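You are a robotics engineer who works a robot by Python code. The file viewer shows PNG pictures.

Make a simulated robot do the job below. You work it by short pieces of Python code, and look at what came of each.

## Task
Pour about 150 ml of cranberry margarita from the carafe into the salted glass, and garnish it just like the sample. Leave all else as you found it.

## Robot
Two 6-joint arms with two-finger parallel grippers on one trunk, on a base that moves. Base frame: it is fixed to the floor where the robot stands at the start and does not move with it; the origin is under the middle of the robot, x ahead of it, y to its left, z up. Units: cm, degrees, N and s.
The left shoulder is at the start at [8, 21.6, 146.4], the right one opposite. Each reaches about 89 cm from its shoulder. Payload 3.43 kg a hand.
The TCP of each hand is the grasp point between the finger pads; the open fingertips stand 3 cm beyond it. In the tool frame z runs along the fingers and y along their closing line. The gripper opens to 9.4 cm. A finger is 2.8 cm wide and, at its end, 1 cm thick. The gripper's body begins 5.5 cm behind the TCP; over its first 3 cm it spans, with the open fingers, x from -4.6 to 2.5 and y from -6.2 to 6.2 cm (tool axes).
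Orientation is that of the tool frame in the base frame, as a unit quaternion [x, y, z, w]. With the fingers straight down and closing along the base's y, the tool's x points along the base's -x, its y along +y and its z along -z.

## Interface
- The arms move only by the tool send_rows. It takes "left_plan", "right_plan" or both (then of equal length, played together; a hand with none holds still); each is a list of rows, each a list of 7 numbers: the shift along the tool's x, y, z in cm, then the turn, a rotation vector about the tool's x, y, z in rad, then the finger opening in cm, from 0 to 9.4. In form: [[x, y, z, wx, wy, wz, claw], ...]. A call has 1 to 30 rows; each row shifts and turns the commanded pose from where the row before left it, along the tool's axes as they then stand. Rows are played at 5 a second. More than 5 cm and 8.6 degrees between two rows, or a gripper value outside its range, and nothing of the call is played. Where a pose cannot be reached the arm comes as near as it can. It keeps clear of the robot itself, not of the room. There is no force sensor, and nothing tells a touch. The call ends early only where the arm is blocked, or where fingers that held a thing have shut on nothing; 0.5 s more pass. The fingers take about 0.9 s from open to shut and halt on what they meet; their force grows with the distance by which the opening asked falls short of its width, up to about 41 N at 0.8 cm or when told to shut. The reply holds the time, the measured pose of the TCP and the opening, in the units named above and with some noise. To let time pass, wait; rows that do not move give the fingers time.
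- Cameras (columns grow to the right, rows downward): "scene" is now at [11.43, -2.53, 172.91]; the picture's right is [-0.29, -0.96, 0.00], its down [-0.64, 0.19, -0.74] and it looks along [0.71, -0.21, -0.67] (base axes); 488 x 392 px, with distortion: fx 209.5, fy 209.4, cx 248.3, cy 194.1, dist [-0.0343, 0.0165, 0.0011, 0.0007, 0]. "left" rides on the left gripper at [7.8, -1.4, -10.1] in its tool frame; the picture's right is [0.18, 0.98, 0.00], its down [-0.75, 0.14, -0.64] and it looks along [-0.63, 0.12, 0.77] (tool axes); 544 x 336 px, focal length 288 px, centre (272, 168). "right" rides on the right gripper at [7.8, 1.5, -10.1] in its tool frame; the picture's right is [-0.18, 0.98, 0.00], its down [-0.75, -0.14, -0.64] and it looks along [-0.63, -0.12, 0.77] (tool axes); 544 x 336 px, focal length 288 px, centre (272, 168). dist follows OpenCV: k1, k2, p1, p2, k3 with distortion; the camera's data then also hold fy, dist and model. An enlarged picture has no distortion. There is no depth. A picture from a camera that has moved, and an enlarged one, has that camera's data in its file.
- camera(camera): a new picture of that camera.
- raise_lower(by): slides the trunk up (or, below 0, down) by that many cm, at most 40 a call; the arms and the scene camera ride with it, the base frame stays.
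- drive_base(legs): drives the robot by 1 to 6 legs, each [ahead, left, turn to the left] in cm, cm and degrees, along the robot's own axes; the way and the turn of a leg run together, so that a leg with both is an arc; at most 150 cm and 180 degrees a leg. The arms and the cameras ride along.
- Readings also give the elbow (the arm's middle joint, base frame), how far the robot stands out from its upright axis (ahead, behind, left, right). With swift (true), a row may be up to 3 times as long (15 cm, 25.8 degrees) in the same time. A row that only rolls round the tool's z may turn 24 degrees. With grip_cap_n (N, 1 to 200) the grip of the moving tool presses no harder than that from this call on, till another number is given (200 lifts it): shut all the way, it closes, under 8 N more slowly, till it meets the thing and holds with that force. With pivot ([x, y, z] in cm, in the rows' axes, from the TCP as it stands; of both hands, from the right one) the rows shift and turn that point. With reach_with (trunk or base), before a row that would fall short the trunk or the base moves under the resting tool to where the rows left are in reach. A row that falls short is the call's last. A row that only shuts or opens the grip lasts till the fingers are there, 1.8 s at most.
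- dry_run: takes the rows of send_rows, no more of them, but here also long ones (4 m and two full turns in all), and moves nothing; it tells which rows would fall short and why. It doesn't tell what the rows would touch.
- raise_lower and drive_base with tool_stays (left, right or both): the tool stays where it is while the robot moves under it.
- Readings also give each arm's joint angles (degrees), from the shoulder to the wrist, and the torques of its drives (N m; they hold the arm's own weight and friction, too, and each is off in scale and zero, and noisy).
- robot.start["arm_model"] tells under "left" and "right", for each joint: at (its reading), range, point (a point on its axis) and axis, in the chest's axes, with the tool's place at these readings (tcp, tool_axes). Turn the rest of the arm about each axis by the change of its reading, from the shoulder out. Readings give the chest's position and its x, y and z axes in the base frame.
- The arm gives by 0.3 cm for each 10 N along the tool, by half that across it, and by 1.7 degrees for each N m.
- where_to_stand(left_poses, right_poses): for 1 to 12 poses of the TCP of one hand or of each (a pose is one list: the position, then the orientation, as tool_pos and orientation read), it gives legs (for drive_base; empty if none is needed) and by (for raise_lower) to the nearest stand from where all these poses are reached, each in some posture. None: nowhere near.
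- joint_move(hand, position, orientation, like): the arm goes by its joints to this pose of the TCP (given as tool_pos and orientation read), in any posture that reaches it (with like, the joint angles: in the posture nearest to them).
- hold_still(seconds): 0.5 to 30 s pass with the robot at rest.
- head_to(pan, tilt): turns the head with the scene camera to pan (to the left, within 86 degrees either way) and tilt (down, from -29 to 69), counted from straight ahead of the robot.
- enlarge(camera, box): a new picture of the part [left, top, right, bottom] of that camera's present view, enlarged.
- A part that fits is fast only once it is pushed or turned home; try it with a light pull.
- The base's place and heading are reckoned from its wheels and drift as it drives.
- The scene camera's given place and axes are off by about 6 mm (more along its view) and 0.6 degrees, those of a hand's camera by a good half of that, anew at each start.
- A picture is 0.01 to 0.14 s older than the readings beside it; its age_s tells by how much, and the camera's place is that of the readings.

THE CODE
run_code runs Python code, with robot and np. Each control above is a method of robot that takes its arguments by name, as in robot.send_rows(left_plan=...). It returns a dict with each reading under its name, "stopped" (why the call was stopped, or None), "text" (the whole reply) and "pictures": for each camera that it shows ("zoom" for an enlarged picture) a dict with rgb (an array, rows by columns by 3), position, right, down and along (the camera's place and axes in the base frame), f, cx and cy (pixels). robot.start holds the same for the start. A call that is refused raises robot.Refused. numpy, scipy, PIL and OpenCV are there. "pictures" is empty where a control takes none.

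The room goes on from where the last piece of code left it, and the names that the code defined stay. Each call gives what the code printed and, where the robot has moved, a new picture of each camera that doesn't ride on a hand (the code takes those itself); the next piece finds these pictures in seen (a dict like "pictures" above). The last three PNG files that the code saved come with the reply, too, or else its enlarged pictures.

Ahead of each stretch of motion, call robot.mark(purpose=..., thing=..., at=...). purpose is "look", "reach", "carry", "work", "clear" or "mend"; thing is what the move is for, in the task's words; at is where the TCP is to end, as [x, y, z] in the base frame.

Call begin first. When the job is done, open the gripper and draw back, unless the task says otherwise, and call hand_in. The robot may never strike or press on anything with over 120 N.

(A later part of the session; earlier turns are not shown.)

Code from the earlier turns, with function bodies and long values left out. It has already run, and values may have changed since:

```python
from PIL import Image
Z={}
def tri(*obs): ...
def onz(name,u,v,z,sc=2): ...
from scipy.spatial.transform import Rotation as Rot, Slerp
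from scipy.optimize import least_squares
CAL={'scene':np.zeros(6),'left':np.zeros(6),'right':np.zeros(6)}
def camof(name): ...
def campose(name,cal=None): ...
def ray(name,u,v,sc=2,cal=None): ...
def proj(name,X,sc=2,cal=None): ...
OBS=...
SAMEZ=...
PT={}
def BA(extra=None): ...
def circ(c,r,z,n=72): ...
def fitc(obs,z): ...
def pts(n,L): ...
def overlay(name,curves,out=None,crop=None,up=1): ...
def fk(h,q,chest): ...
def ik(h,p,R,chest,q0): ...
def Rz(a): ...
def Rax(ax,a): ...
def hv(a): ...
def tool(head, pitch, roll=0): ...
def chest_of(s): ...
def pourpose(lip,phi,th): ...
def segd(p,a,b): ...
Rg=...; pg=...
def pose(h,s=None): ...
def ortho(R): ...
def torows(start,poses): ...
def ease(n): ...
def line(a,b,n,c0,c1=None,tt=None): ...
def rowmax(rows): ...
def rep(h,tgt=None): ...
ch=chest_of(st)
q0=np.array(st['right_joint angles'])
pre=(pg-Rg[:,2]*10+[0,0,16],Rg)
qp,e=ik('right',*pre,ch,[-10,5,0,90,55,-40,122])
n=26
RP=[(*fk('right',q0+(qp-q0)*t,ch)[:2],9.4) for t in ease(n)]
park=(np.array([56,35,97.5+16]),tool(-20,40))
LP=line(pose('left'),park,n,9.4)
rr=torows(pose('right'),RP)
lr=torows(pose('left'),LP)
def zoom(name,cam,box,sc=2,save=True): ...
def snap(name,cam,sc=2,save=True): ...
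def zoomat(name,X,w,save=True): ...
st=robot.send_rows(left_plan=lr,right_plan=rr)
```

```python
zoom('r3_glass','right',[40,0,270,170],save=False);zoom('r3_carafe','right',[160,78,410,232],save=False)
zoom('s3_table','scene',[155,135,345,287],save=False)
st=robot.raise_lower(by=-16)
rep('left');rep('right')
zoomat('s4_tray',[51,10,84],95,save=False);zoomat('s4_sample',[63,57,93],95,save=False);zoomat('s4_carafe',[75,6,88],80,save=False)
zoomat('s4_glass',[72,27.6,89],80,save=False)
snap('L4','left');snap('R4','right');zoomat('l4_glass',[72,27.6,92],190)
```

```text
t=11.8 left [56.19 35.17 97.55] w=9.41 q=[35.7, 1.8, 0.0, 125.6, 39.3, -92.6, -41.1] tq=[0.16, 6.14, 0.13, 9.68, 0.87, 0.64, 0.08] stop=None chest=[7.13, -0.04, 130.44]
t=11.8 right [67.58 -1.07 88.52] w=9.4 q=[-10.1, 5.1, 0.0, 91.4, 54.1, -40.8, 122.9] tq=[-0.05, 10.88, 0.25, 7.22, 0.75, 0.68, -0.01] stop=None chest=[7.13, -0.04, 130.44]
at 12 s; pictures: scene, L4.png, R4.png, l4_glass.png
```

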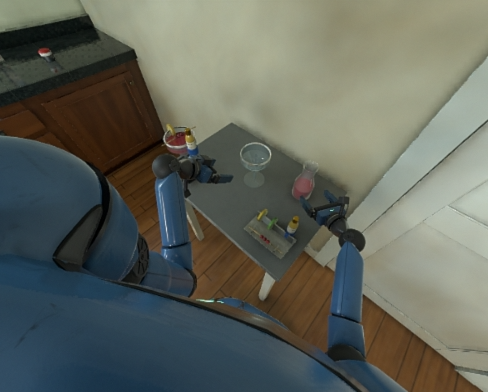

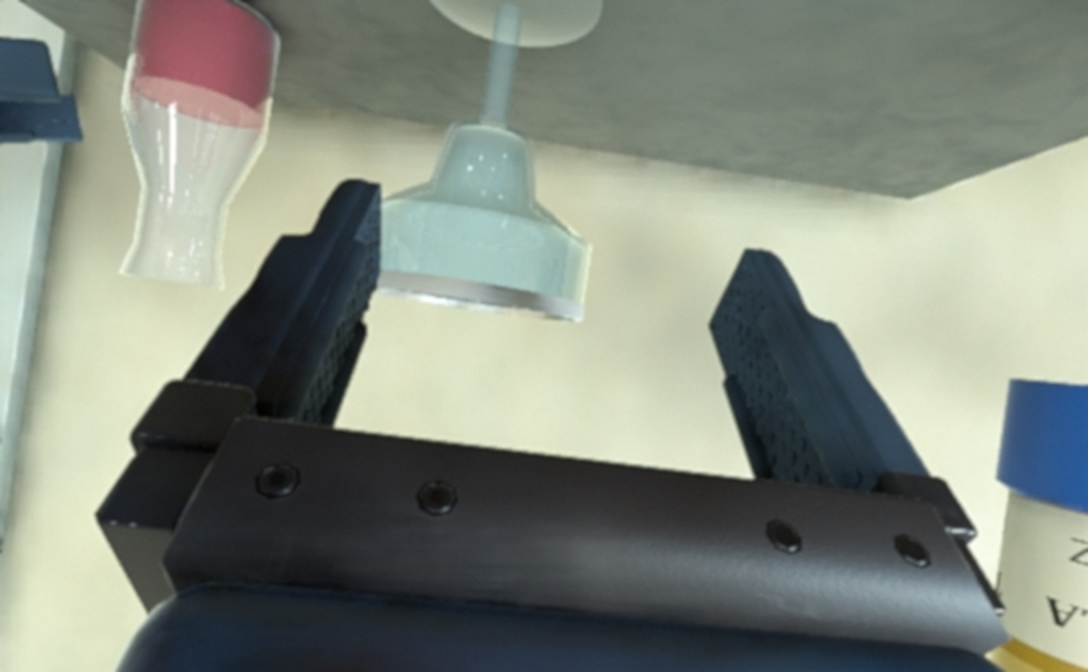

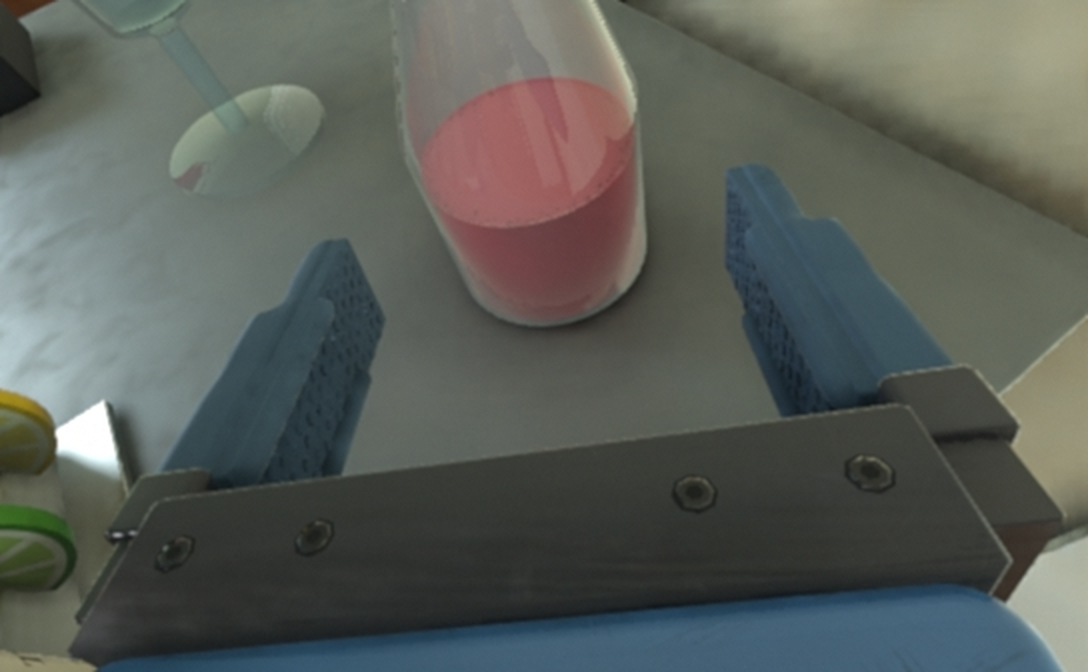

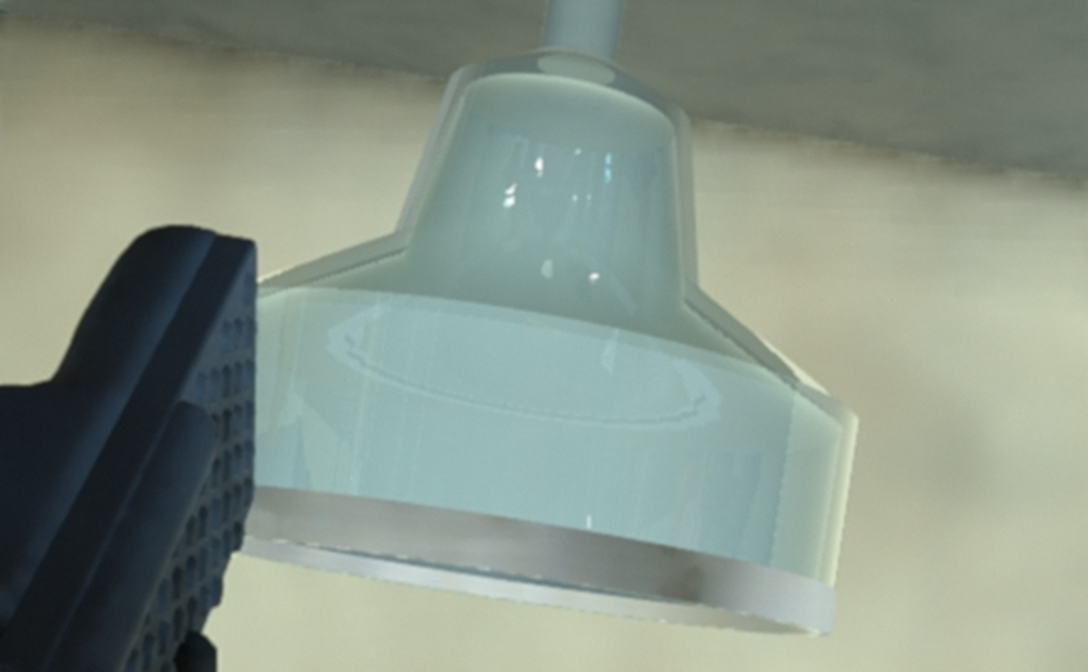

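```python
def show(*names):
    for n in names:
        im=Image.fromarray(Z[n]['rgb']);im.resize((im.width*2,im.height*2),Image.LANCZOS).save(n+'.png')
zoom('l4_carafe','left',[0,0,243,150]);zoom('r4_carafe','right',[70,10,340,177]);show('r3_glass')
```

```text
at 12 s; pictures: l4_carafe.png, r4_carafe.png, r3_glass.png
```

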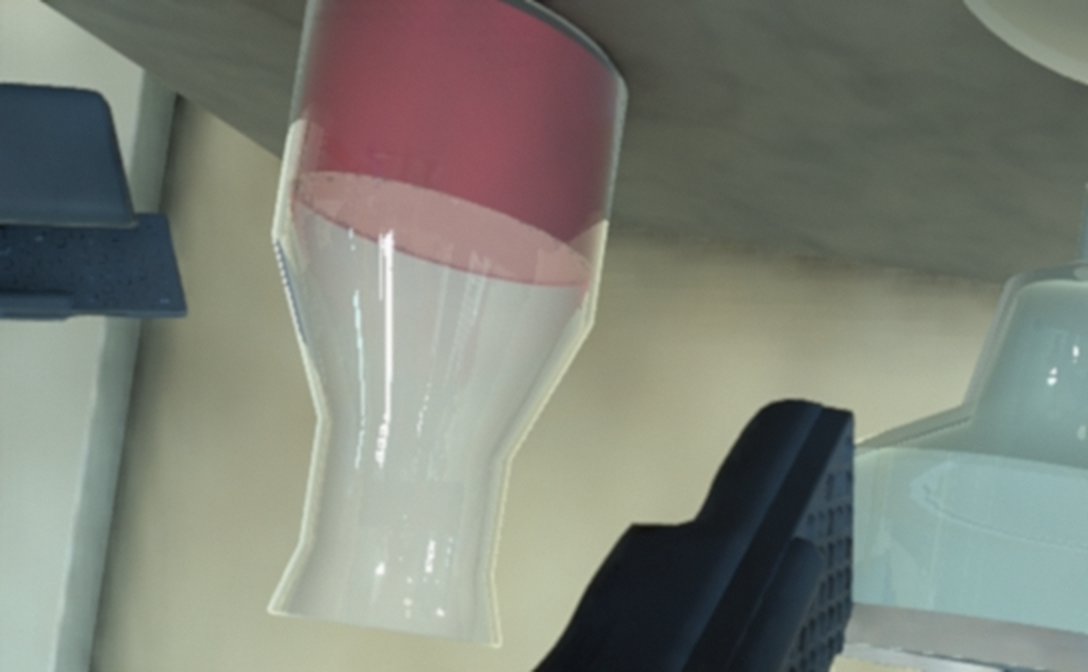

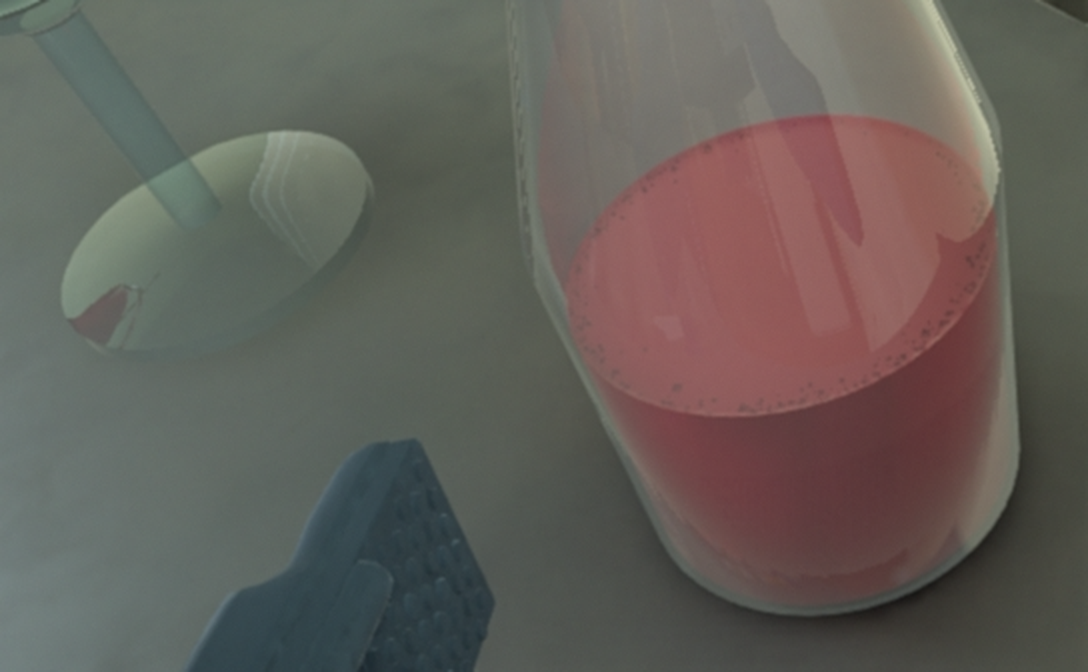

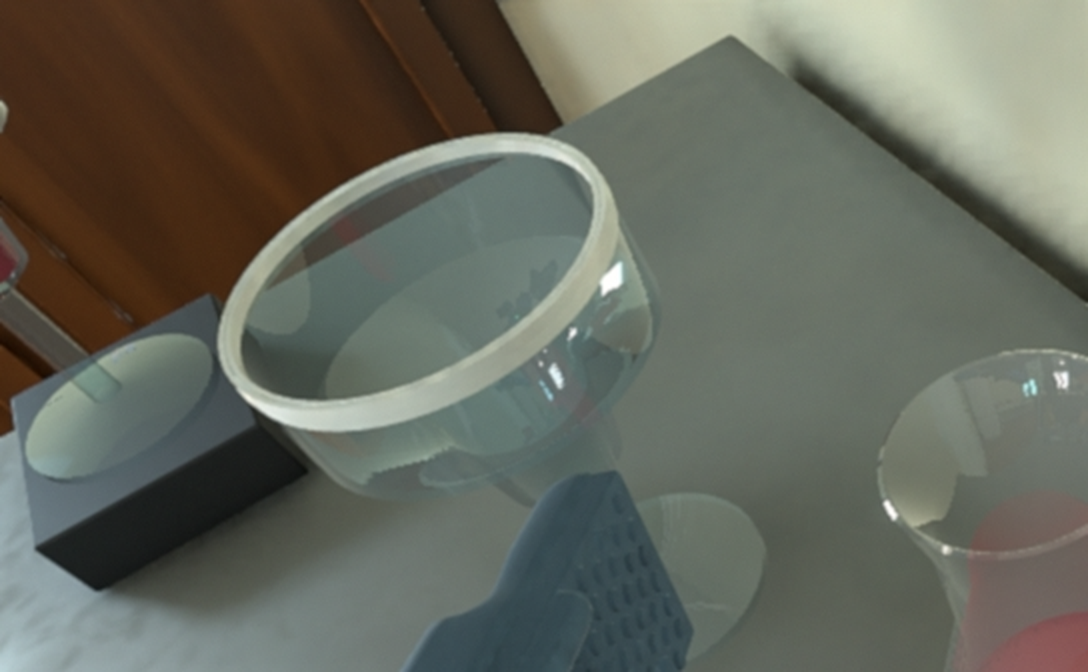

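```python
show('s4_tray','s4_glass','s4_sample')
```

```text
at 12 s; pictures: s4_tray.png, s4_glass.png, s4_sample.png
```

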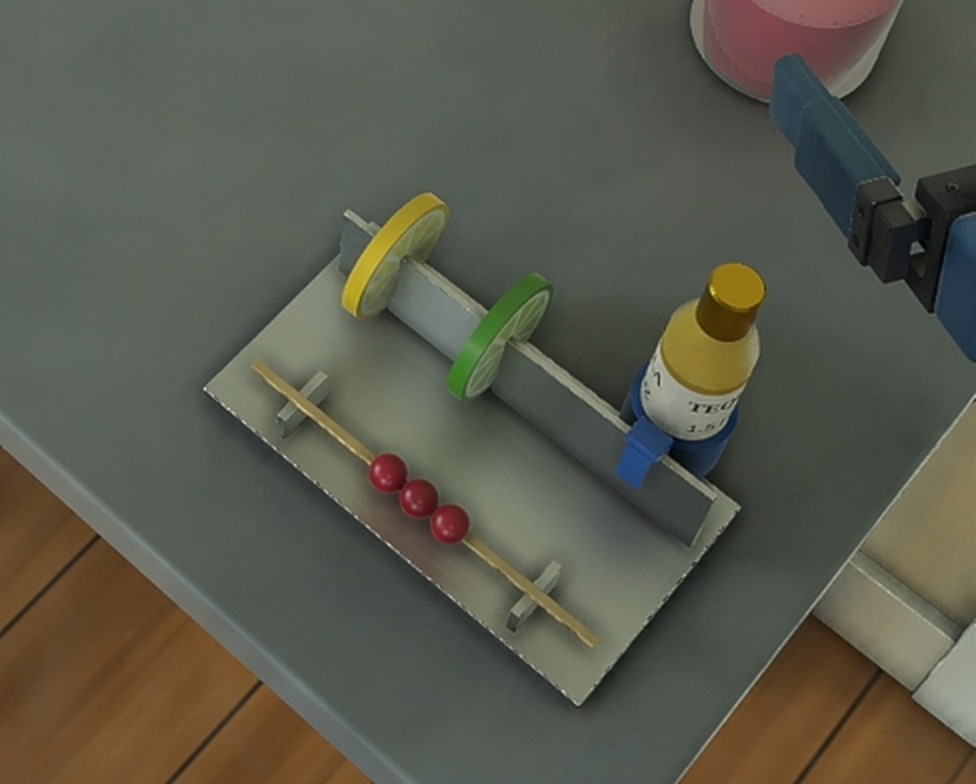

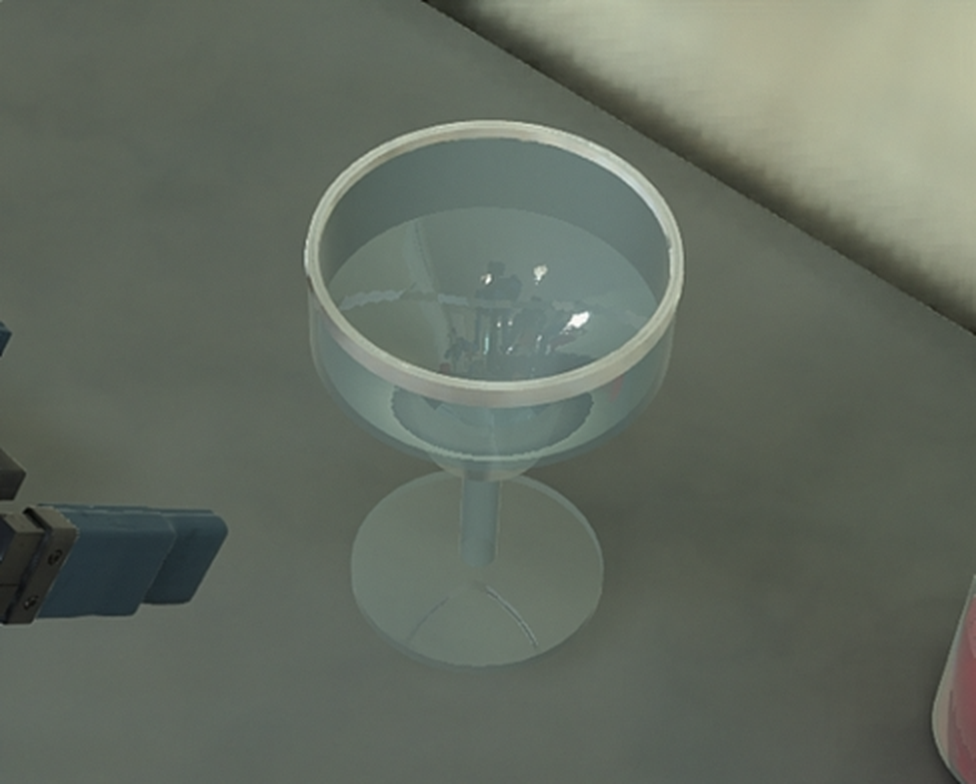

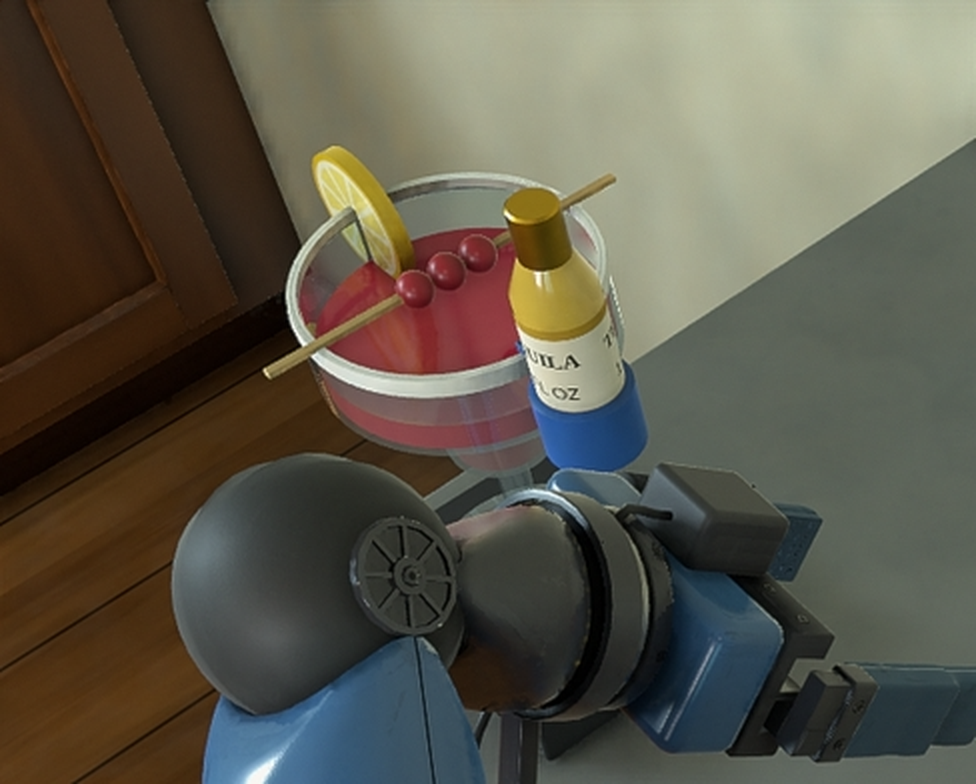

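```python
show('s4_carafe','r3_carafe','s3_tray')
```

```text
at 12 s; pictures: s4_carafe.png, r3_carafe.png, s3_tray.png
```

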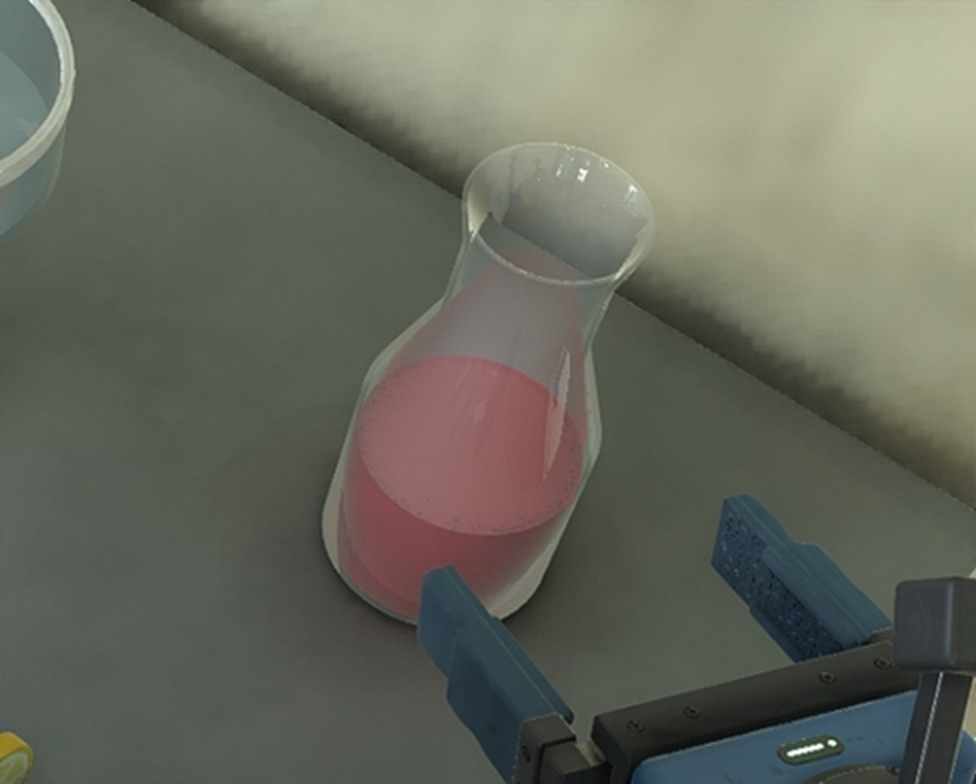

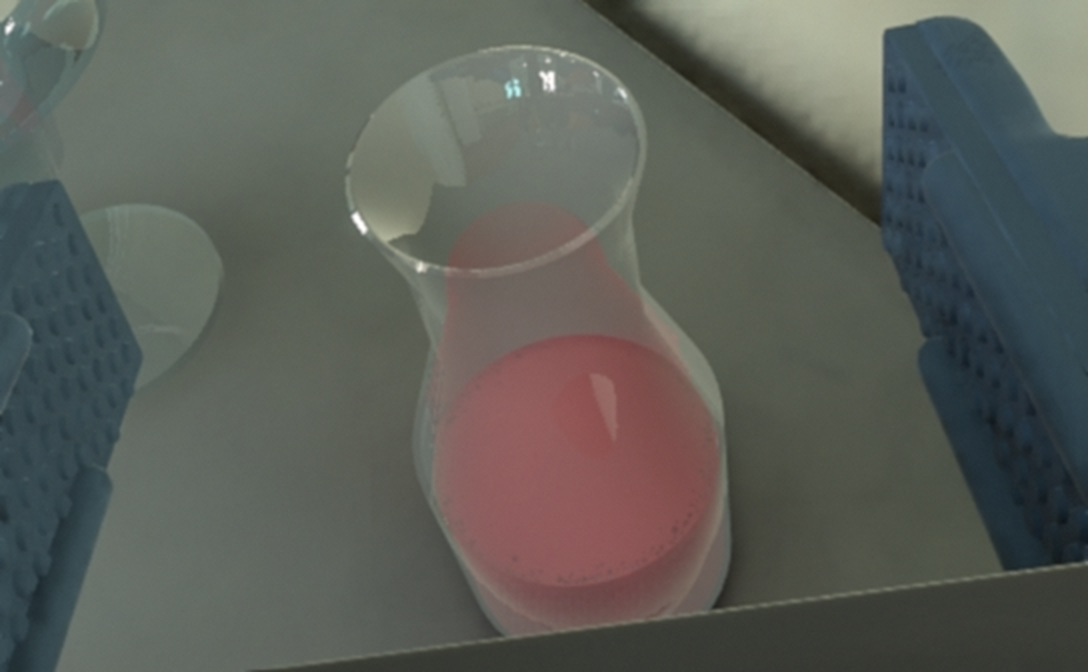

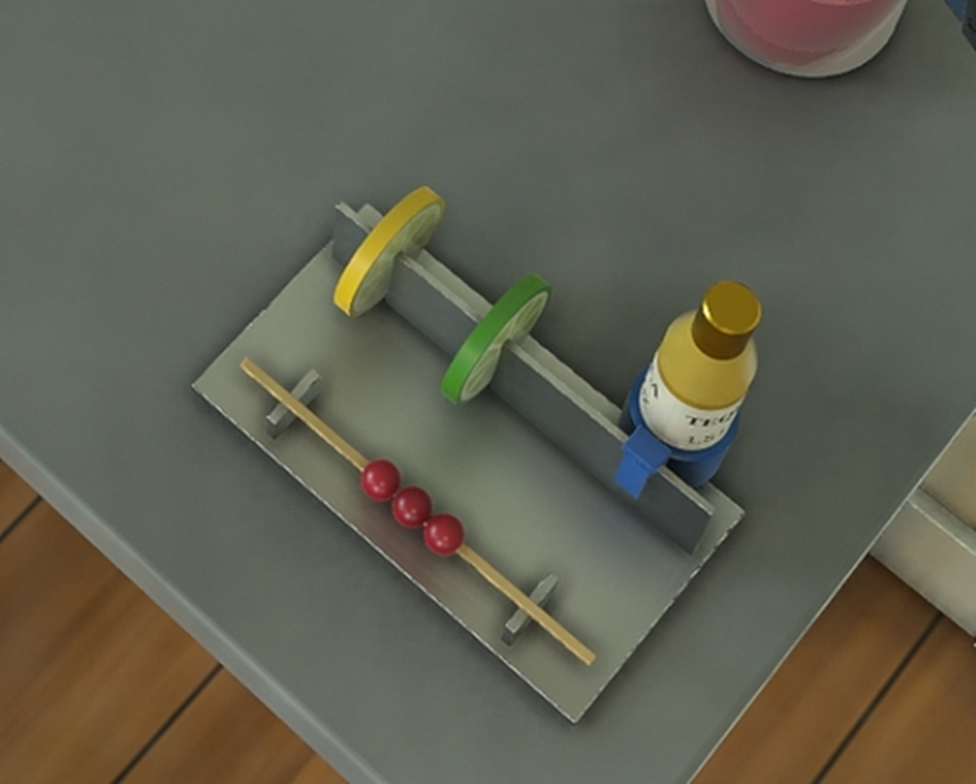

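```python
import re
GRP={}
def grp(name):
    m=re.match(r'[A-Za-z](\d+)',name);k=int(m.group(1)) if m else (0 if not name.endswith('_tmp') else 999)
    return camof(name)[0]+str(k),k
def campose(name,cal=None):
    cal=cal or CAL;p=Z[name];g,k=grp(name);c=cal[camof(name)]+cal.get(g,0)
    R=np.stack([p['right'],p['down'],p['along']],1).astype(float)
    o=np.array(p['position'])+R@c[:3];R=R@Rot.from_rotvec(np.radians(c[3:])).as_matrix()
    if k<=1 and 'odo' in cal:
        W=Rz(cal['odo'][2]);o=W@o+[*cal['odo'][:2],0];R=W@R
    return o,R
def add(k,*o): OBS.setdefault(k,[]).extend(o)
add('tray_fr',('s3_tray',745,513),('s4_tray',740,508));add('tray_nr',('s3_tray',575,723),('s4_tray',579,706));add('tray_nl',('s3_tray',192,384),('s4_tray',204,389))
add('tray_fl',('s3_tray',367,204),('R4',106,401),('l2_tray',957,66))
add('rail_r',('s3_tray',712,512),('s4_tray',716,497));add('rail_l',('s3_tray',338,204),('s4_tray',345,212))
add('cap',('s3_tray',731,307),('s4_tray',738,288));add('sk_r',('s3_tray',593,660),('s4_tray',596,642));add('sk_l',('s3_tray',243,362),('s4_tray',254,364))
add('rail_br',('s3_tray',693,554),('s4_tray',691,546))
add('blk_t',('r3_glass',35,546));add('blk_b',('r3_glass',99,590));add('blk_tl',('r3_glass',11,398))
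add('blk_fb',('r3_glass',308,471),('s1_sample',724,562),('R4',40,95))
add('tab_fl',('r3_glass',731,35),('s1_sample',954,29),('L4',912,198),('L3',935,29))
add('ssk_a',('s4_sample',266,374));add('ssk_b',('s4_sample',613,178));add('scap',('s4_sample',532,204))
add('gfoot',('r4_carafe',198,216),('s4_glass',478,555),('s3_glass',477,518))
SAMEZ+= [('blk_fb','blk_b',0),('tab_fl','blk_b',0)]
CEN={'g':np.array([72.05,27.65]),'c':np.array([74.9,6.15])}
CIR={'g_rim_o':[6.1,96.],'g_rim_i':[5.65,96.],'g_salt_b':[6.1,95.3],'g_foot':[4.75,80.],'g_knee':[5.7,92.5],'c_rim':[2.95,97.],'c_liq':[3.85,86.],'c_base':[4.05,79.6]}
COB={
'g_rim_o':pts('s4_glass',[(305,255),(495,120),(685,260)])+pts('s3_glass',[(328,295),(490,167),(651,295)])+pts('s1_glass',[(215,111),(373,235)])+pts('r3_glass',[(218,345),(510,132)])+pts('L3',[(535,58)])+pts('l4_glass',[(800,634),(500,597)]),
'g_rim_i':pts('s4_glass',[(497,380)])+pts('s3_glass',[(490,410)])+pts('s1_glass',[(225,338)])+pts('r3_glass',[(315,400)]),
'g_salt_b':pts('s4_glass',[(497,407)])+pts('s3_glass',[(490,432)])+pts('s1_glass',[(225,360)])+pts('r3_glass',[(328,431)])+pts('l4_glass',[(300,488),(590,528)]),
'g_foot':pts('s4_glass',[(351,565),(603,565),(478,663)])+pts('s3_glass',[(366,525),(587,525)])+pts('r4_carafe',[(62,298),(290,130),(368,185)])+pts('r3_carafe',[(135,204)])+pts('L4',[(545,46)]),
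'g_knee':pts('s4_glass',[(490,207),(492,459)])+pts('s3_glass',[(485,233)])+pts('l4_glass',[(330,287),(550,316)])+pts('r3_glass',[(560,235)]),
'c_rim':pts('s4_carafe',[(462,200),(545,142),(656,222),(575,286)])+pts('r3_carafe',[(345,185),(525,44),(647,135),(460,276)])+pts('s1_glass',[(694,355),(765,299),(854,368),(785,426)])+pts('l4_carafe',[(270,612),(499,646)]),
'c_liq':pts('s4_carafe',[(358,432),(455,356),(490,534)])+pts('r3_carafe',[(435,470),(585,335),(720,450),(570,586)])+pts('r4_carafe',[(567,300),(830,115),(740,415)])+pts('l4_carafe',[(335,172),(555,286)]),
'c_base':pts('r4_carafe',[(815,617),(700,585),(960,562)])+pts('s3_tray',[(810,77)])+pts('s1_glass',[(690,696)])+pts('s4_carafe',[(321,522)])+pts('l4_carafe',[(585,35)])}
def polyd(P_,q):
    a=P_[:-1];d=P_[1:]-a;q=np.atleast_2d(q)[:,None,:]
    t=np.clip(((q-a)*d).sum(-1)/(d*d).sum(-1),0,1);e=q-(a+t[...,None]*d);n=np.linalg.norm(e,axis=-1);i=n.argmin(1);j=np.arange(len(i))
    return n[j,i]*np.sign(d[i,0]*e[j,i,1]-d[i,1]*e[j,i,0])
def BA(verbose=True):
    names=set(o[0] for v in list(OBS.values())+list(COB.values()) for o in v);groups=sorted(set(grp(n)[0] for n in names))
    V={('cal',c):CAL.get(c,np.zeros(6)) for c in ['scene','left','right']+groups};V[('cal','odo')]=CAL.get('odo',np.zeros(3))
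    V.update({('pt',k):PT[k] if k in PT else tri(*OBS[k])[0] for k in OBS});V.update({('cen',k):v for k,v in CEN.items()});V.update({('cir',k):np.array(v,float) for k,v in CIR.items() if k in COB})
    ks=list(V);off=np.cumsum([0]+[len(V[k]) for k in ks])
    def un(x):
        D={'cal':{},'pt':{},'cen':{},'cir':{}}
        for i,k in enumerate(ks): D[k[0]][k[1]]=x[off[i]:off[i+1]]
        return D
    byn={n:[(k,(u,v)) for k in OBS for m,u,v in OBS[k] if m==n] for n in names}
    cbn={n:{k:np.array([(u,v) for m,u,v in COB[k] if m==n],float) for k in COB if any(m==n for m,_,_ in COB[k])} for n in names}
    def f(x,rp=False):
        D=un(x);cal=D['cal'];pt=D['pt'];r=[];out=[]
        for c in ['scene','left','right']: r+=list(cal[c]/(np.array([.4,.4,.7,.5,.5,.5])*(1 if c=='scene' else .6)))
        for g in groups: r+=list(cal[g]/(np.array([.03,.03,.03,.03,.03,.03])*(4 if g[1:]=='2' else 1)))
        r+=list(cal['odo']/[.3,.3,.3])
        for n in names:
            X=[pt[k][None] for k,_ in byn[n]]+[circ(D['cen'][k[0]],*D['cir'][k],n=120) for k in cbn[n]]
            U=proj(n,np.concatenate(X),cal=cal);m=len(byn[n])
            if m:
                e=U[:m]-np.array([o for _,o in byn[n]]);r+=list(e.ravel()/1.5);out+=[(n,k,np.linalg.norm(ee)) for (k,_),ee in zip(byn[n],e)]
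            for i,k in enumerate(cbn[n]):
                e=polyd(U[m+121*i:m+121*(i+1)],cbn[n][k]);r+=list(e/1.5);out+=[(n,k,abs(ee)) for ee in e]
        for a,b,d in SAMEZ: r.append((pt[a][2]-pt[b][2]-d)/(0.03 if d==0 else 0.2))
        ci=D['cir'];r+=[(ci['g_rim_o'][1]-ci['g_rim_i'][1])/.02,(ci['g_rim_o'][0]-ci['g_salt_b'][0])/.03,(ci['c_base'][1]-pt['blk_b'][2])/.05,(ci['g_foot'][1]-pt['gfoot'][2])/.03]
        return out if rp else np.array(r)
    s=least_squares(f,np.concatenate([V[k] for k in ks]),loss='soft_l1',f_scale=1.5,max_nfev=25,ftol=1e-4);D=un(s.x)
    CAL.update(D['cal']);PT.update(D['pt']);CEN.update(D['cen']);CIR.update(D['cir'])
    S=un(np.sqrt(np.diag(np.linalg.pinv(s.jac.T@s.jac))))
    print('cost',s.cost);[print(c,CAL[c],S['cal'][c]) for c in ['scene','left','right','odo']]
    if verbose:
        for t in ['pt','cen','cir']:
            for k in D[t]: print(k,D[t][k],'sd',S[t][k])
    print([(n,k,round(e,1)) for n,k,e in f(s.x,True) if e>2.5])
import time;t=time.time();BA();print(time.time()-t)
```

```text
cost 109.82023259104626
scene [ 0.65  0.17  0.41 -0.59  0.86 -0.01] [0.12 0.12 0.13 0.07 0.09 0.08]
left [-0.02 -0.23 -0.56  0.06 -0.22 -0.02] [0.13 0.11 0.11 0.15 0.16 0.1 ]
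right [ 0.19 -0.09  0.21  0.05 -0.11  0.41] [0.08 0.06 0.1  0.09 0.1  0.11]
odo [-0.15 -0.01  0.  ] [0.06 0.08 0.06]
tray_fr [52.82  0.04 80.08] sd [0.07 0.06 0.11]
tray_nr [43.2   2.55 80.08] sd [0.07 0.06 0.12]
tray_nl [47.71 19.99 80.08] sd [0.07 0.08 0.12]
tray_fl [57.33 17.5  80.08] sd [0.07 0.07 0.11]
rail_r [50.63  1.17 84.53] sd [0.08 0.06 0.12]
rail_l [54.88 17.67 84.53] sd [0.08 0.07 0.12]
cap [54.24  3.31 92.32] sd [0.08 0.06 0.11]
rail_br [50.54  1.17 80.1 ] sd [0.07 0.06 0.12]
sk_r [44.93  2.87 81.76] sd [0.08 0.06 0.16]
sk_l [48.8  18.43 81.76] sd [0.08 0.08 0.16]
blk_t [55.39 51.78 83.28] sd [0.1  0.14 0.12]
blk_b [55.41 51.9  79.9 ] sd [0.1  0.13 0.1 ]
blk_tl [58.91 64.08 83.29] sd [0.12 0.17 0.12]
gfoot [71.45 27.34 80.39] sd [0.11 0.1  0.12]
ssk_a [54.79 58.84 99.86] sd [0.27 0.33 0.38]
ssk_b [70.13 54.31 99.86] sd [0.34 0.3  0.38]
scap [ 60.02  48.47 107.76] sd [0.35 0.34 0.42]
blk_fb [65.8  48.83 79.91] sd [0.1  0.14 0.1 ]
tab_fl [102.31  57.17  79.9 ] sd [0.18 0.18 0.1 ]
g [71.38 27.29] sd [0.08 0.09]
c [74.29  5.98] sd [0.09 0.06]
g_rim_o [ 6.02 96.42] sd [0.03 0.08]
g_rim_i [ 5.74 96.42] sd [0.05 0.08]
g_salt_b [ 5.65 94.92] sd [0.05 0.08]
g_foot [ 4.71 80.31] sd [0.03 0.09]
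g_knee [ 5.73 92.67] sd [0.05 0.08]
c_rim [ 2.92 97.28] sd [0.02 0.08]
c_liq [ 3.82 85.61] sd [0.02 0.09]
c_base [ 3.98 79.91] sd [0.05 0.1 ]
[('l4_glass', 'g_salt_b', np.float64(10.6)), ('l4_glass', 'g_knee', np.float64(3.0)), ('s1_tray', 'rail_br', np.float64(3.3)), ('s1_glass', 'gfoot', np.float64(2.8)), ('r4_carafe', 'gfoot', np.float64(17.3)), ('s4_glass', 'gfoot', np.float64(3.2)), ('s4_glass', 'g_rim_o', np.float64(3.0)), ('s4_glass', 'g_salt_b', np.float64(4.1)), ('L0', 'blk_t', np.float64(7.5)), ('L0', 'blk_b', np.float64(4.5)), ('L0', 'gfoot', np.float64(4.2))]
9.091543436050415
at 12 s; pictures: none, as the robot has not moved
```

```python
OBS['gfoot']=[('s4_glass',478,560),('s3_glass',477,521)]
OBS['blk_t']=[o for o in OBS['blk_t'] if o[0]!='L0']
CIR['g_salt_b']=np.array([6.03,95.7])
BA();
def cc(k,n=90): return circ(CEN[k[0]],*CIR[k],n=n)
gk=['g_rim_o','g_rim_i','g_salt_b','g_knee','g_foot'];ck=['c_rim','c_liq','c_base']
overlay('l4_glass',[cc(k) for k in gk]);overlay('s4_glass',[cc(k) for k in gk]);overlay('r4_carafe',[cc(k) for k in gk+ck])
```

```text
cost 38.40203377759704
scene [ 0.56  0.08  0.37 -0.63  0.93  0.04] [0.12 0.12 0.13 0.07 0.08 0.08]
left [-0.07 -0.3  -0.38  0.05 -0.22 -0.15] [0.13 0.11 0.11 0.15 0.16 0.1 ]
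right [ 0.21 -0.13  0.16  0.01 -0.14  0.5 ] [0.08 0.06 0.09 0.08 0.1  0.11]
odo [-0.15 -0.02  0.01] [0.06 0.08 0.06]
tray_fr [52.8   0.02 80.16] sd [0.07 0.05 0.11]
tray_nr [43.18  2.55 80.16] sd [0.07 0.06 0.11]
tray_nl [47.72 19.98 80.16] sd [0.07 0.08 0.11]
tray_fl [57.32 17.48 80.15] sd [0.06 0.07 0.11]
rail_r [50.62  1.16 84.6 ] sd [0.08 0.06 0.12]
rail_l [54.89 17.66 84.6 ] sd [0.08 0.07 0.12]
cap [54.24  3.3  92.36] sd [0.08 0.06 0.11]
rail_br [50.53  1.16 80.17] sd [0.07 0.06 0.11]
sk_r [44.92  2.86 81.82] sd [0.08 0.06 0.16]
sk_l [48.81 18.42 81.82] sd [0.08 0.08 0.16]
blk_t [55.45 51.75 83.4 ] sd [0.1  0.14 0.12]
blk_b [55.45 51.85 79.97] sd [0.09 0.13 0.1 ]
blk_tl [58.95 64.   83.4 ] sd [0.11 0.16 0.12]
gfoot [71.48 27.26 80.32] sd [0.1 0.1 0.1]
ssk_a [54.87 58.82 99.9 ] sd [0.27 0.33 0.38]
ssk_b [70.2  54.27 99.9 ] sd [0.34 0.31 0.38]
scap [ 60.08  48.45 107.81] sd [0.34 0.34 0.41]
blk_fb [65.84 48.79 79.98] sd [0.1  0.14 0.1 ]
tab_fl [102.29  57.01  79.96] sd [0.18 0.17 0.1 ]
g [71.39 27.26] sd [0.08 0.09]
c [74.3   5.94] sd [0.08 0.06]
g_rim_o [ 6.08 96.39] sd [0.02 0.08]
g_rim_i [ 5.64 96.39] sd [0.05 0.08]
g_salt_b [ 6.1  95.67] sd [0.03 0.07]
g_foot [ 4.72 80.32] sd [0.02 0.09]
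g_knee [ 5.78 92.68] sd [0.05 0.07]
c_rim [ 2.92 97.32] sd [0.02 0.08]
c_liq [ 3.81 85.67] sd [0.02 0.08]
c_base [ 3.98 79.98] sd [0.05 0.1 ]
[('l4_glass', 'g_knee', np.float64(2.9)), ('s1_tray', 'rail_br', np.float64(3.5)), ('s_sample', 'blk_t', np.float64(2.8)), ('s4_glass', 'g_knee', np.float64(4.0))]
at 12 s; pictures: ov_l4_glass.png, ov_s4_glass.png, ov_r4_carafe.png
```

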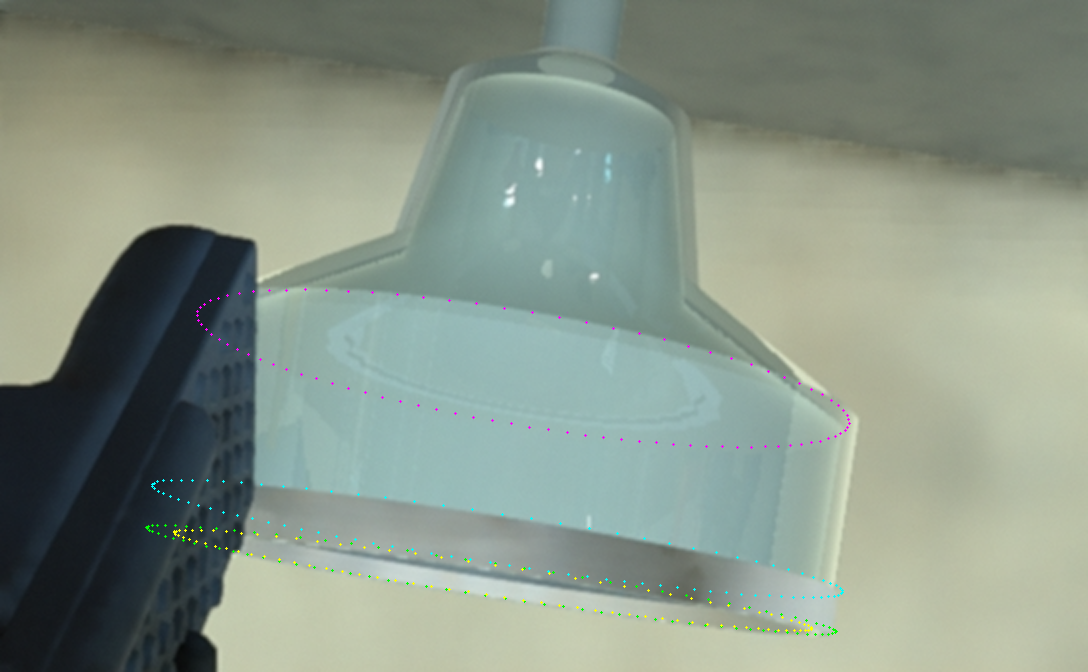

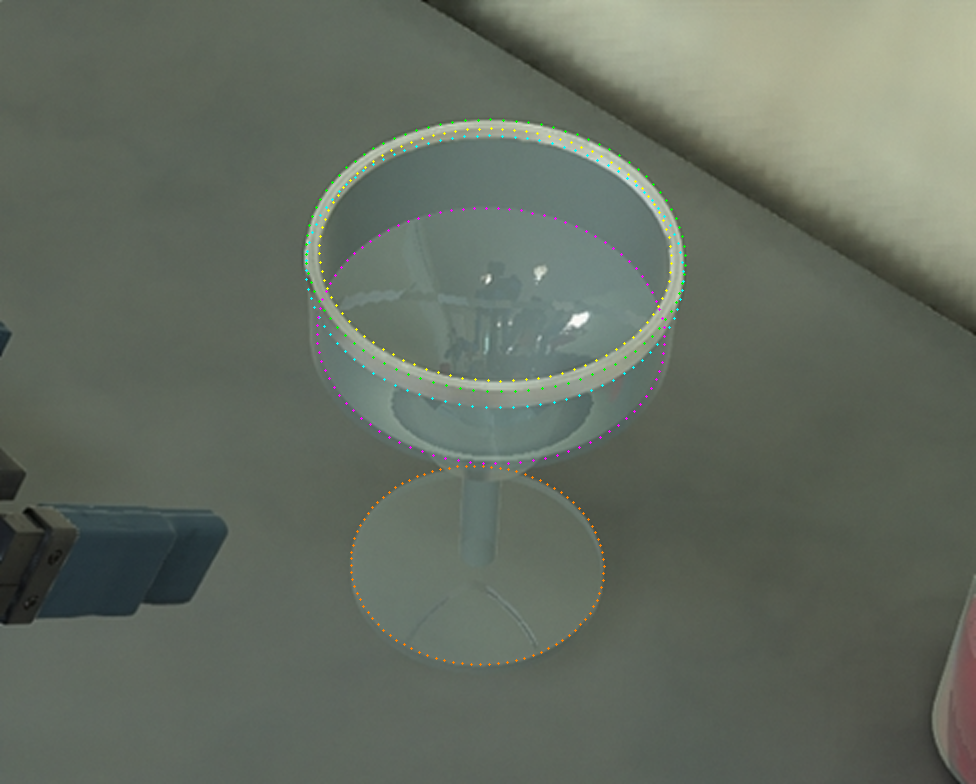

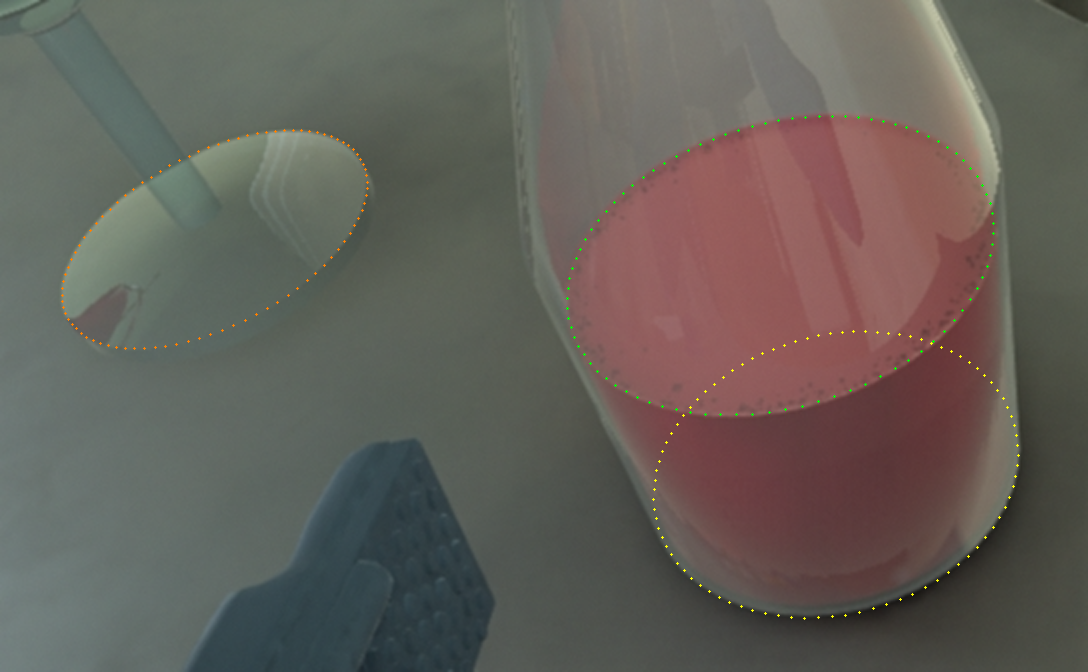

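```python
def rz(name,u,v,c):
    o,d=ray(name,u,v);t=(c-o[:2])@d[:2]/(d[:2]@d[:2]);X=o+t*d;return round(np.linalg.norm(X[:2]-c),2),round(X[2],2)
print('glass outer',[rz('l4_glass',u,v,CEN['g']) for u,v in [(449,78),(691,121),(395,232),(698,287),(858,418),(834,585)]])
print('glass inner',[rz('l4_glass',u,v,CEN['g']) for u,v in [(462,92),(676,130),(407,248),(684,297),(842,425),(820,580)]])
print('carafe outer',[rz('l4_carafe',u,v,CEN['c']) for u,v in [(628,92),(272,240),(594,323),(315,415),(512,460),(298,545),(496,580),(268,611),(501,646)]])
print('carafe inner',[rz('l4_carafe',u,v,CEN['c']) for u,v in [(284,240),(584,320),(326,415),(503,458),(308,547),(488,580),(279,610),(493,644)]])
print('glass inner bottom near edge', [ (z,np.linalg.norm(onz('l4_glass',575,83,z)[:2]-CEN['g'])) for z in [86.6,86.9,87.2]])
print('carafe inner bottom', [ (z,np.linalg.norm(onz('r4_carafe',815,603,z)[:2]-CEN['c']),np.linalg.norm(onz('l4_carafe',570,35,z)[:2]-CEN['c'])) for z in [80.1,80.2,80.3,80.4]])
CEN['s']=np.array([62.5,56.5]);CIR['s_rim_o']=np.array([6.08,99.8]);CIR['s_liq']=np.array([5.7,97.]);CIR['s_foot']=np.array([4.72,83.7])
COB['s_rim_o']=pts('s4_sample',[(286,300),(470,172)])+pts('s1_sample',[(299,252),(480,126)])
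COB['s_foot']=pts('s1_sample',[(418,510),(550,418),(633,490),(520,583)])+pts('r3_glass',[(26,450),(175,333),(212,362),(58,479)])
COB['s_liq']=pts('s4_sample',[(470,228),(316,335)])+pts('s1_sample',[(485,178),(323,285)])+pts('s_sample',[(224,450),(555,184)])
BA(False);print(CEN['s'],CIR['s_rim_o'],CIR['s_liq'],CIR['s_foot'])
overlay('s4_sample',[cc(k) for k in ['s_rim_o','s_liq']])
```

```text
glass outer [(np.float64(2.19), np.float64(87.63)), (np.float64(2.19), np.float64(87.57)), (np.float64(2.73), np.float64(90.52)), (np.float64(2.75), np.float64(90.54)), (np.float64(5.93), np.float64(92.57)), (np.float64(5.93), np.float64(95.57))]
glass inner [(np.float64(1.93), np.float64(87.82)), (np.float64(1.95), np.float64(87.77)), (np.float64(2.48), np.float64(90.76)), (np.float64(2.52), np.float64(90.75)), (np.float64(5.67), np.float64(92.72)), (np.float64(5.67), np.float64(95.52))]
carafe outer [(np.float64(4.0), np.float64(79.96)), (np.float64(3.99), np.float64(87.31)), (np.float64(4.02), np.float64(87.12)), (np.float64(2.48), np.float64(91.69)), (np.float64(2.41), np.float64(91.73)), (np.float64(2.42), np.float64(95.35)), (np.float64(2.46), np.float64(95.36)), (np.float64(2.86), np.float64(97.29)), (np.float64(2.85), np.float64(97.29))]
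carafe inner [(np.float64(3.73), np.float64(87.21)), (np.float64(3.74), np.float64(87.1)), (np.float64(2.23), np.float64(91.62)), (np.float64(2.17), np.float64(91.73)), (np.float64(2.19), np.float64(95.35)), (np.float64(2.26), np.float64(95.4)), (np.float64(2.62), np.float64(97.22)), (np.float64(2.63), np.float64(97.27))]
glass inner bottom near edge [(86.6, np.float64(1.794525949921503)), (86.9, np.float64(0.9429069280774424)), (87.2, np.float64(0.09453035243273404))]
carafe inner bottom [(80.1, np.float64(3.7203989468922667), np.float64(3.7151282101144933)), (80.2, np.float64(3.787673021366173), np.float64(3.9042112121902512)), (80.3, np.float64(3.855105346065804), np.float64(4.09803850338783)), (80.4, np.float64(3.9226877598755054), np.float64(4.295967967194383))]
cost 40.440782050020374
scene [ 0.54  0.11  0.34 -0.6   0.93  0.03] [0.12 0.12 0.13 0.07 0.08 0.08]
left [-0.07 -0.31 -0.38  0.04 -0.21 -0.15] [0.13 0.11 0.11 0.15 0.16 0.1 ]
right [ 0.22 -0.13  0.16  0.01 -0.14  0.51] [0.08 0.06 0.09 0.08 0.1  0.11]
odo [-0.15 -0.01 -0.  ] [0.06 0.08 0.05]
[('l4_glass', 'g_knee', np.float64(3.0)), ('s1_tray', 'rail_br', np.float64(3.6)), ('s_sample', 'blk_t', np.float64(3.1)), ('s4_glass', 'g_knee', np.float64(4.0))]
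[62.38 56.36] [  6.06 100.05] [ 5.76 97.56] [ 4.71 83.93]
at 12 s; pictures: ov_s4_sample.png
```

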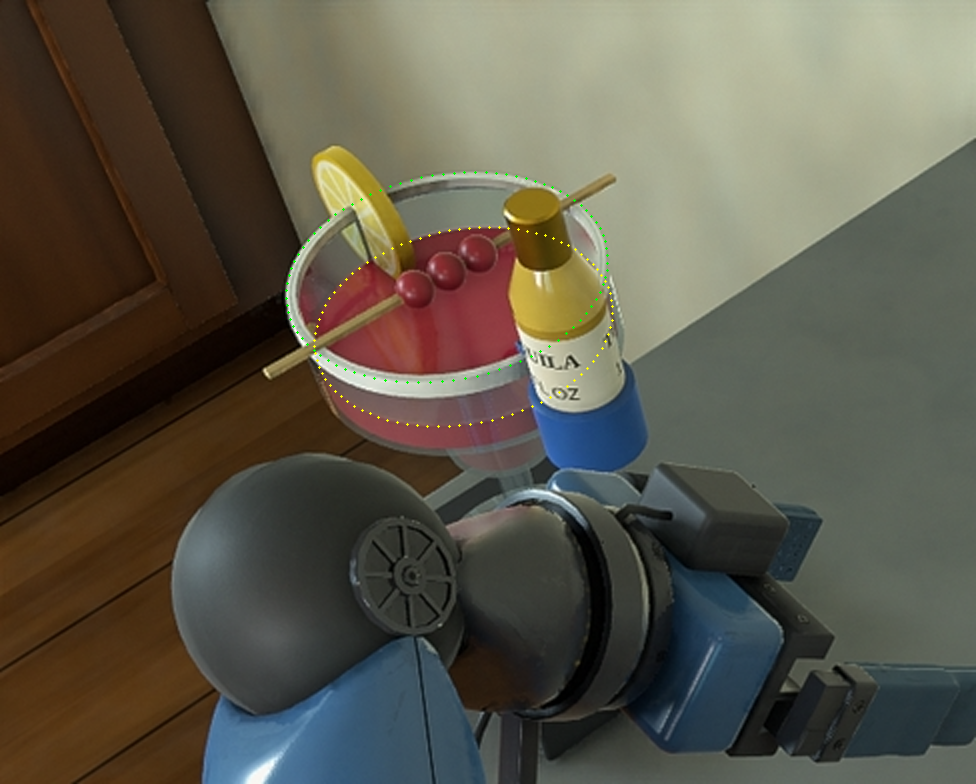

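```python
ZT=79.98
G=np.array([*CEN['g'],96.39]);C=np.array([*CEN['c'],ZT])
gz=[87.8,90.75,92.72,96.3];gr=[1.94,2.5,5.68,5.68]
def gvol(z):
    zz=np.linspace(87.8,z,400);return float(np.trapezoid(np.pi*np.interp(zz,gz,gr)**2,zz))
cz=[0.25,7.15,11.7,15.35,17.3];crr=[3.77,3.77,2.2,2.2,2.65]
hh=np.linspace(.25,17.3,600);rh=np.interp(hh,cz,crr)
def cvol(th,lev):
    t=np.radians(th);s=np.clip((hh*np.cos(t)-lev)/np.sin(t)/rh,-1,1)
    return float(np.trapezoid(rh**2*(np.arccos(s)-s*np.sqrt(1-s*s)),hh))
for th in range(66,98,2):
    t=np.radians(th);low=hh*np.cos(t)-rh*np.sin(t);print(th,round(cvol(th,low[-1])),round(cvol(th,low.max())))
Rg=tool(44,17,180);pg=C+[0,0,5.5]-Rg[:,2]*0.4
robot.mark(purpose='reach',thing='carafe',at=list(pg))
a=pose('right');d=pg-a[0];lat=(d@Rg[:,1])*Rg[:,1]
PP=[(p+lat*(min(1,2*t)-t),R,c) for (p,R,c),t in zip(line(a,(pg,Rg),10,9.4),ease(10))]
st=robot.send_rows(right_plan=torows(a,PP));rep('right',(pg,Rg))
snap('R5','right');zoomat('s5_carafe',[73,5,87],80)
```

```text
66 396 396
68 373 373
70 345 345
72 313 313
74 279 279
76 244 244
78 209 212
80 175 184
82 143 157
84 112 130
86 83 105
88 57 81
90 34 59
92 15 47
94 3 36
96 0 27
t=14.2 right [74.27  5.83 85.7 ] w=9.4 q=[-16.8, 19.3, 0.0, 67.0, 61.7, -30.1, 113.5] tq=[-0.25, 14.6, -0.03, 7.85, 0.46, 0.49, -0.03] stop=None chest=[7.18, -0.03, 130.44] err=[0.23 0.14 0.1 ] [0.17 0.2  0.32]
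at 14 s; pictures: scene, R5.png, s5_carafe.png
```

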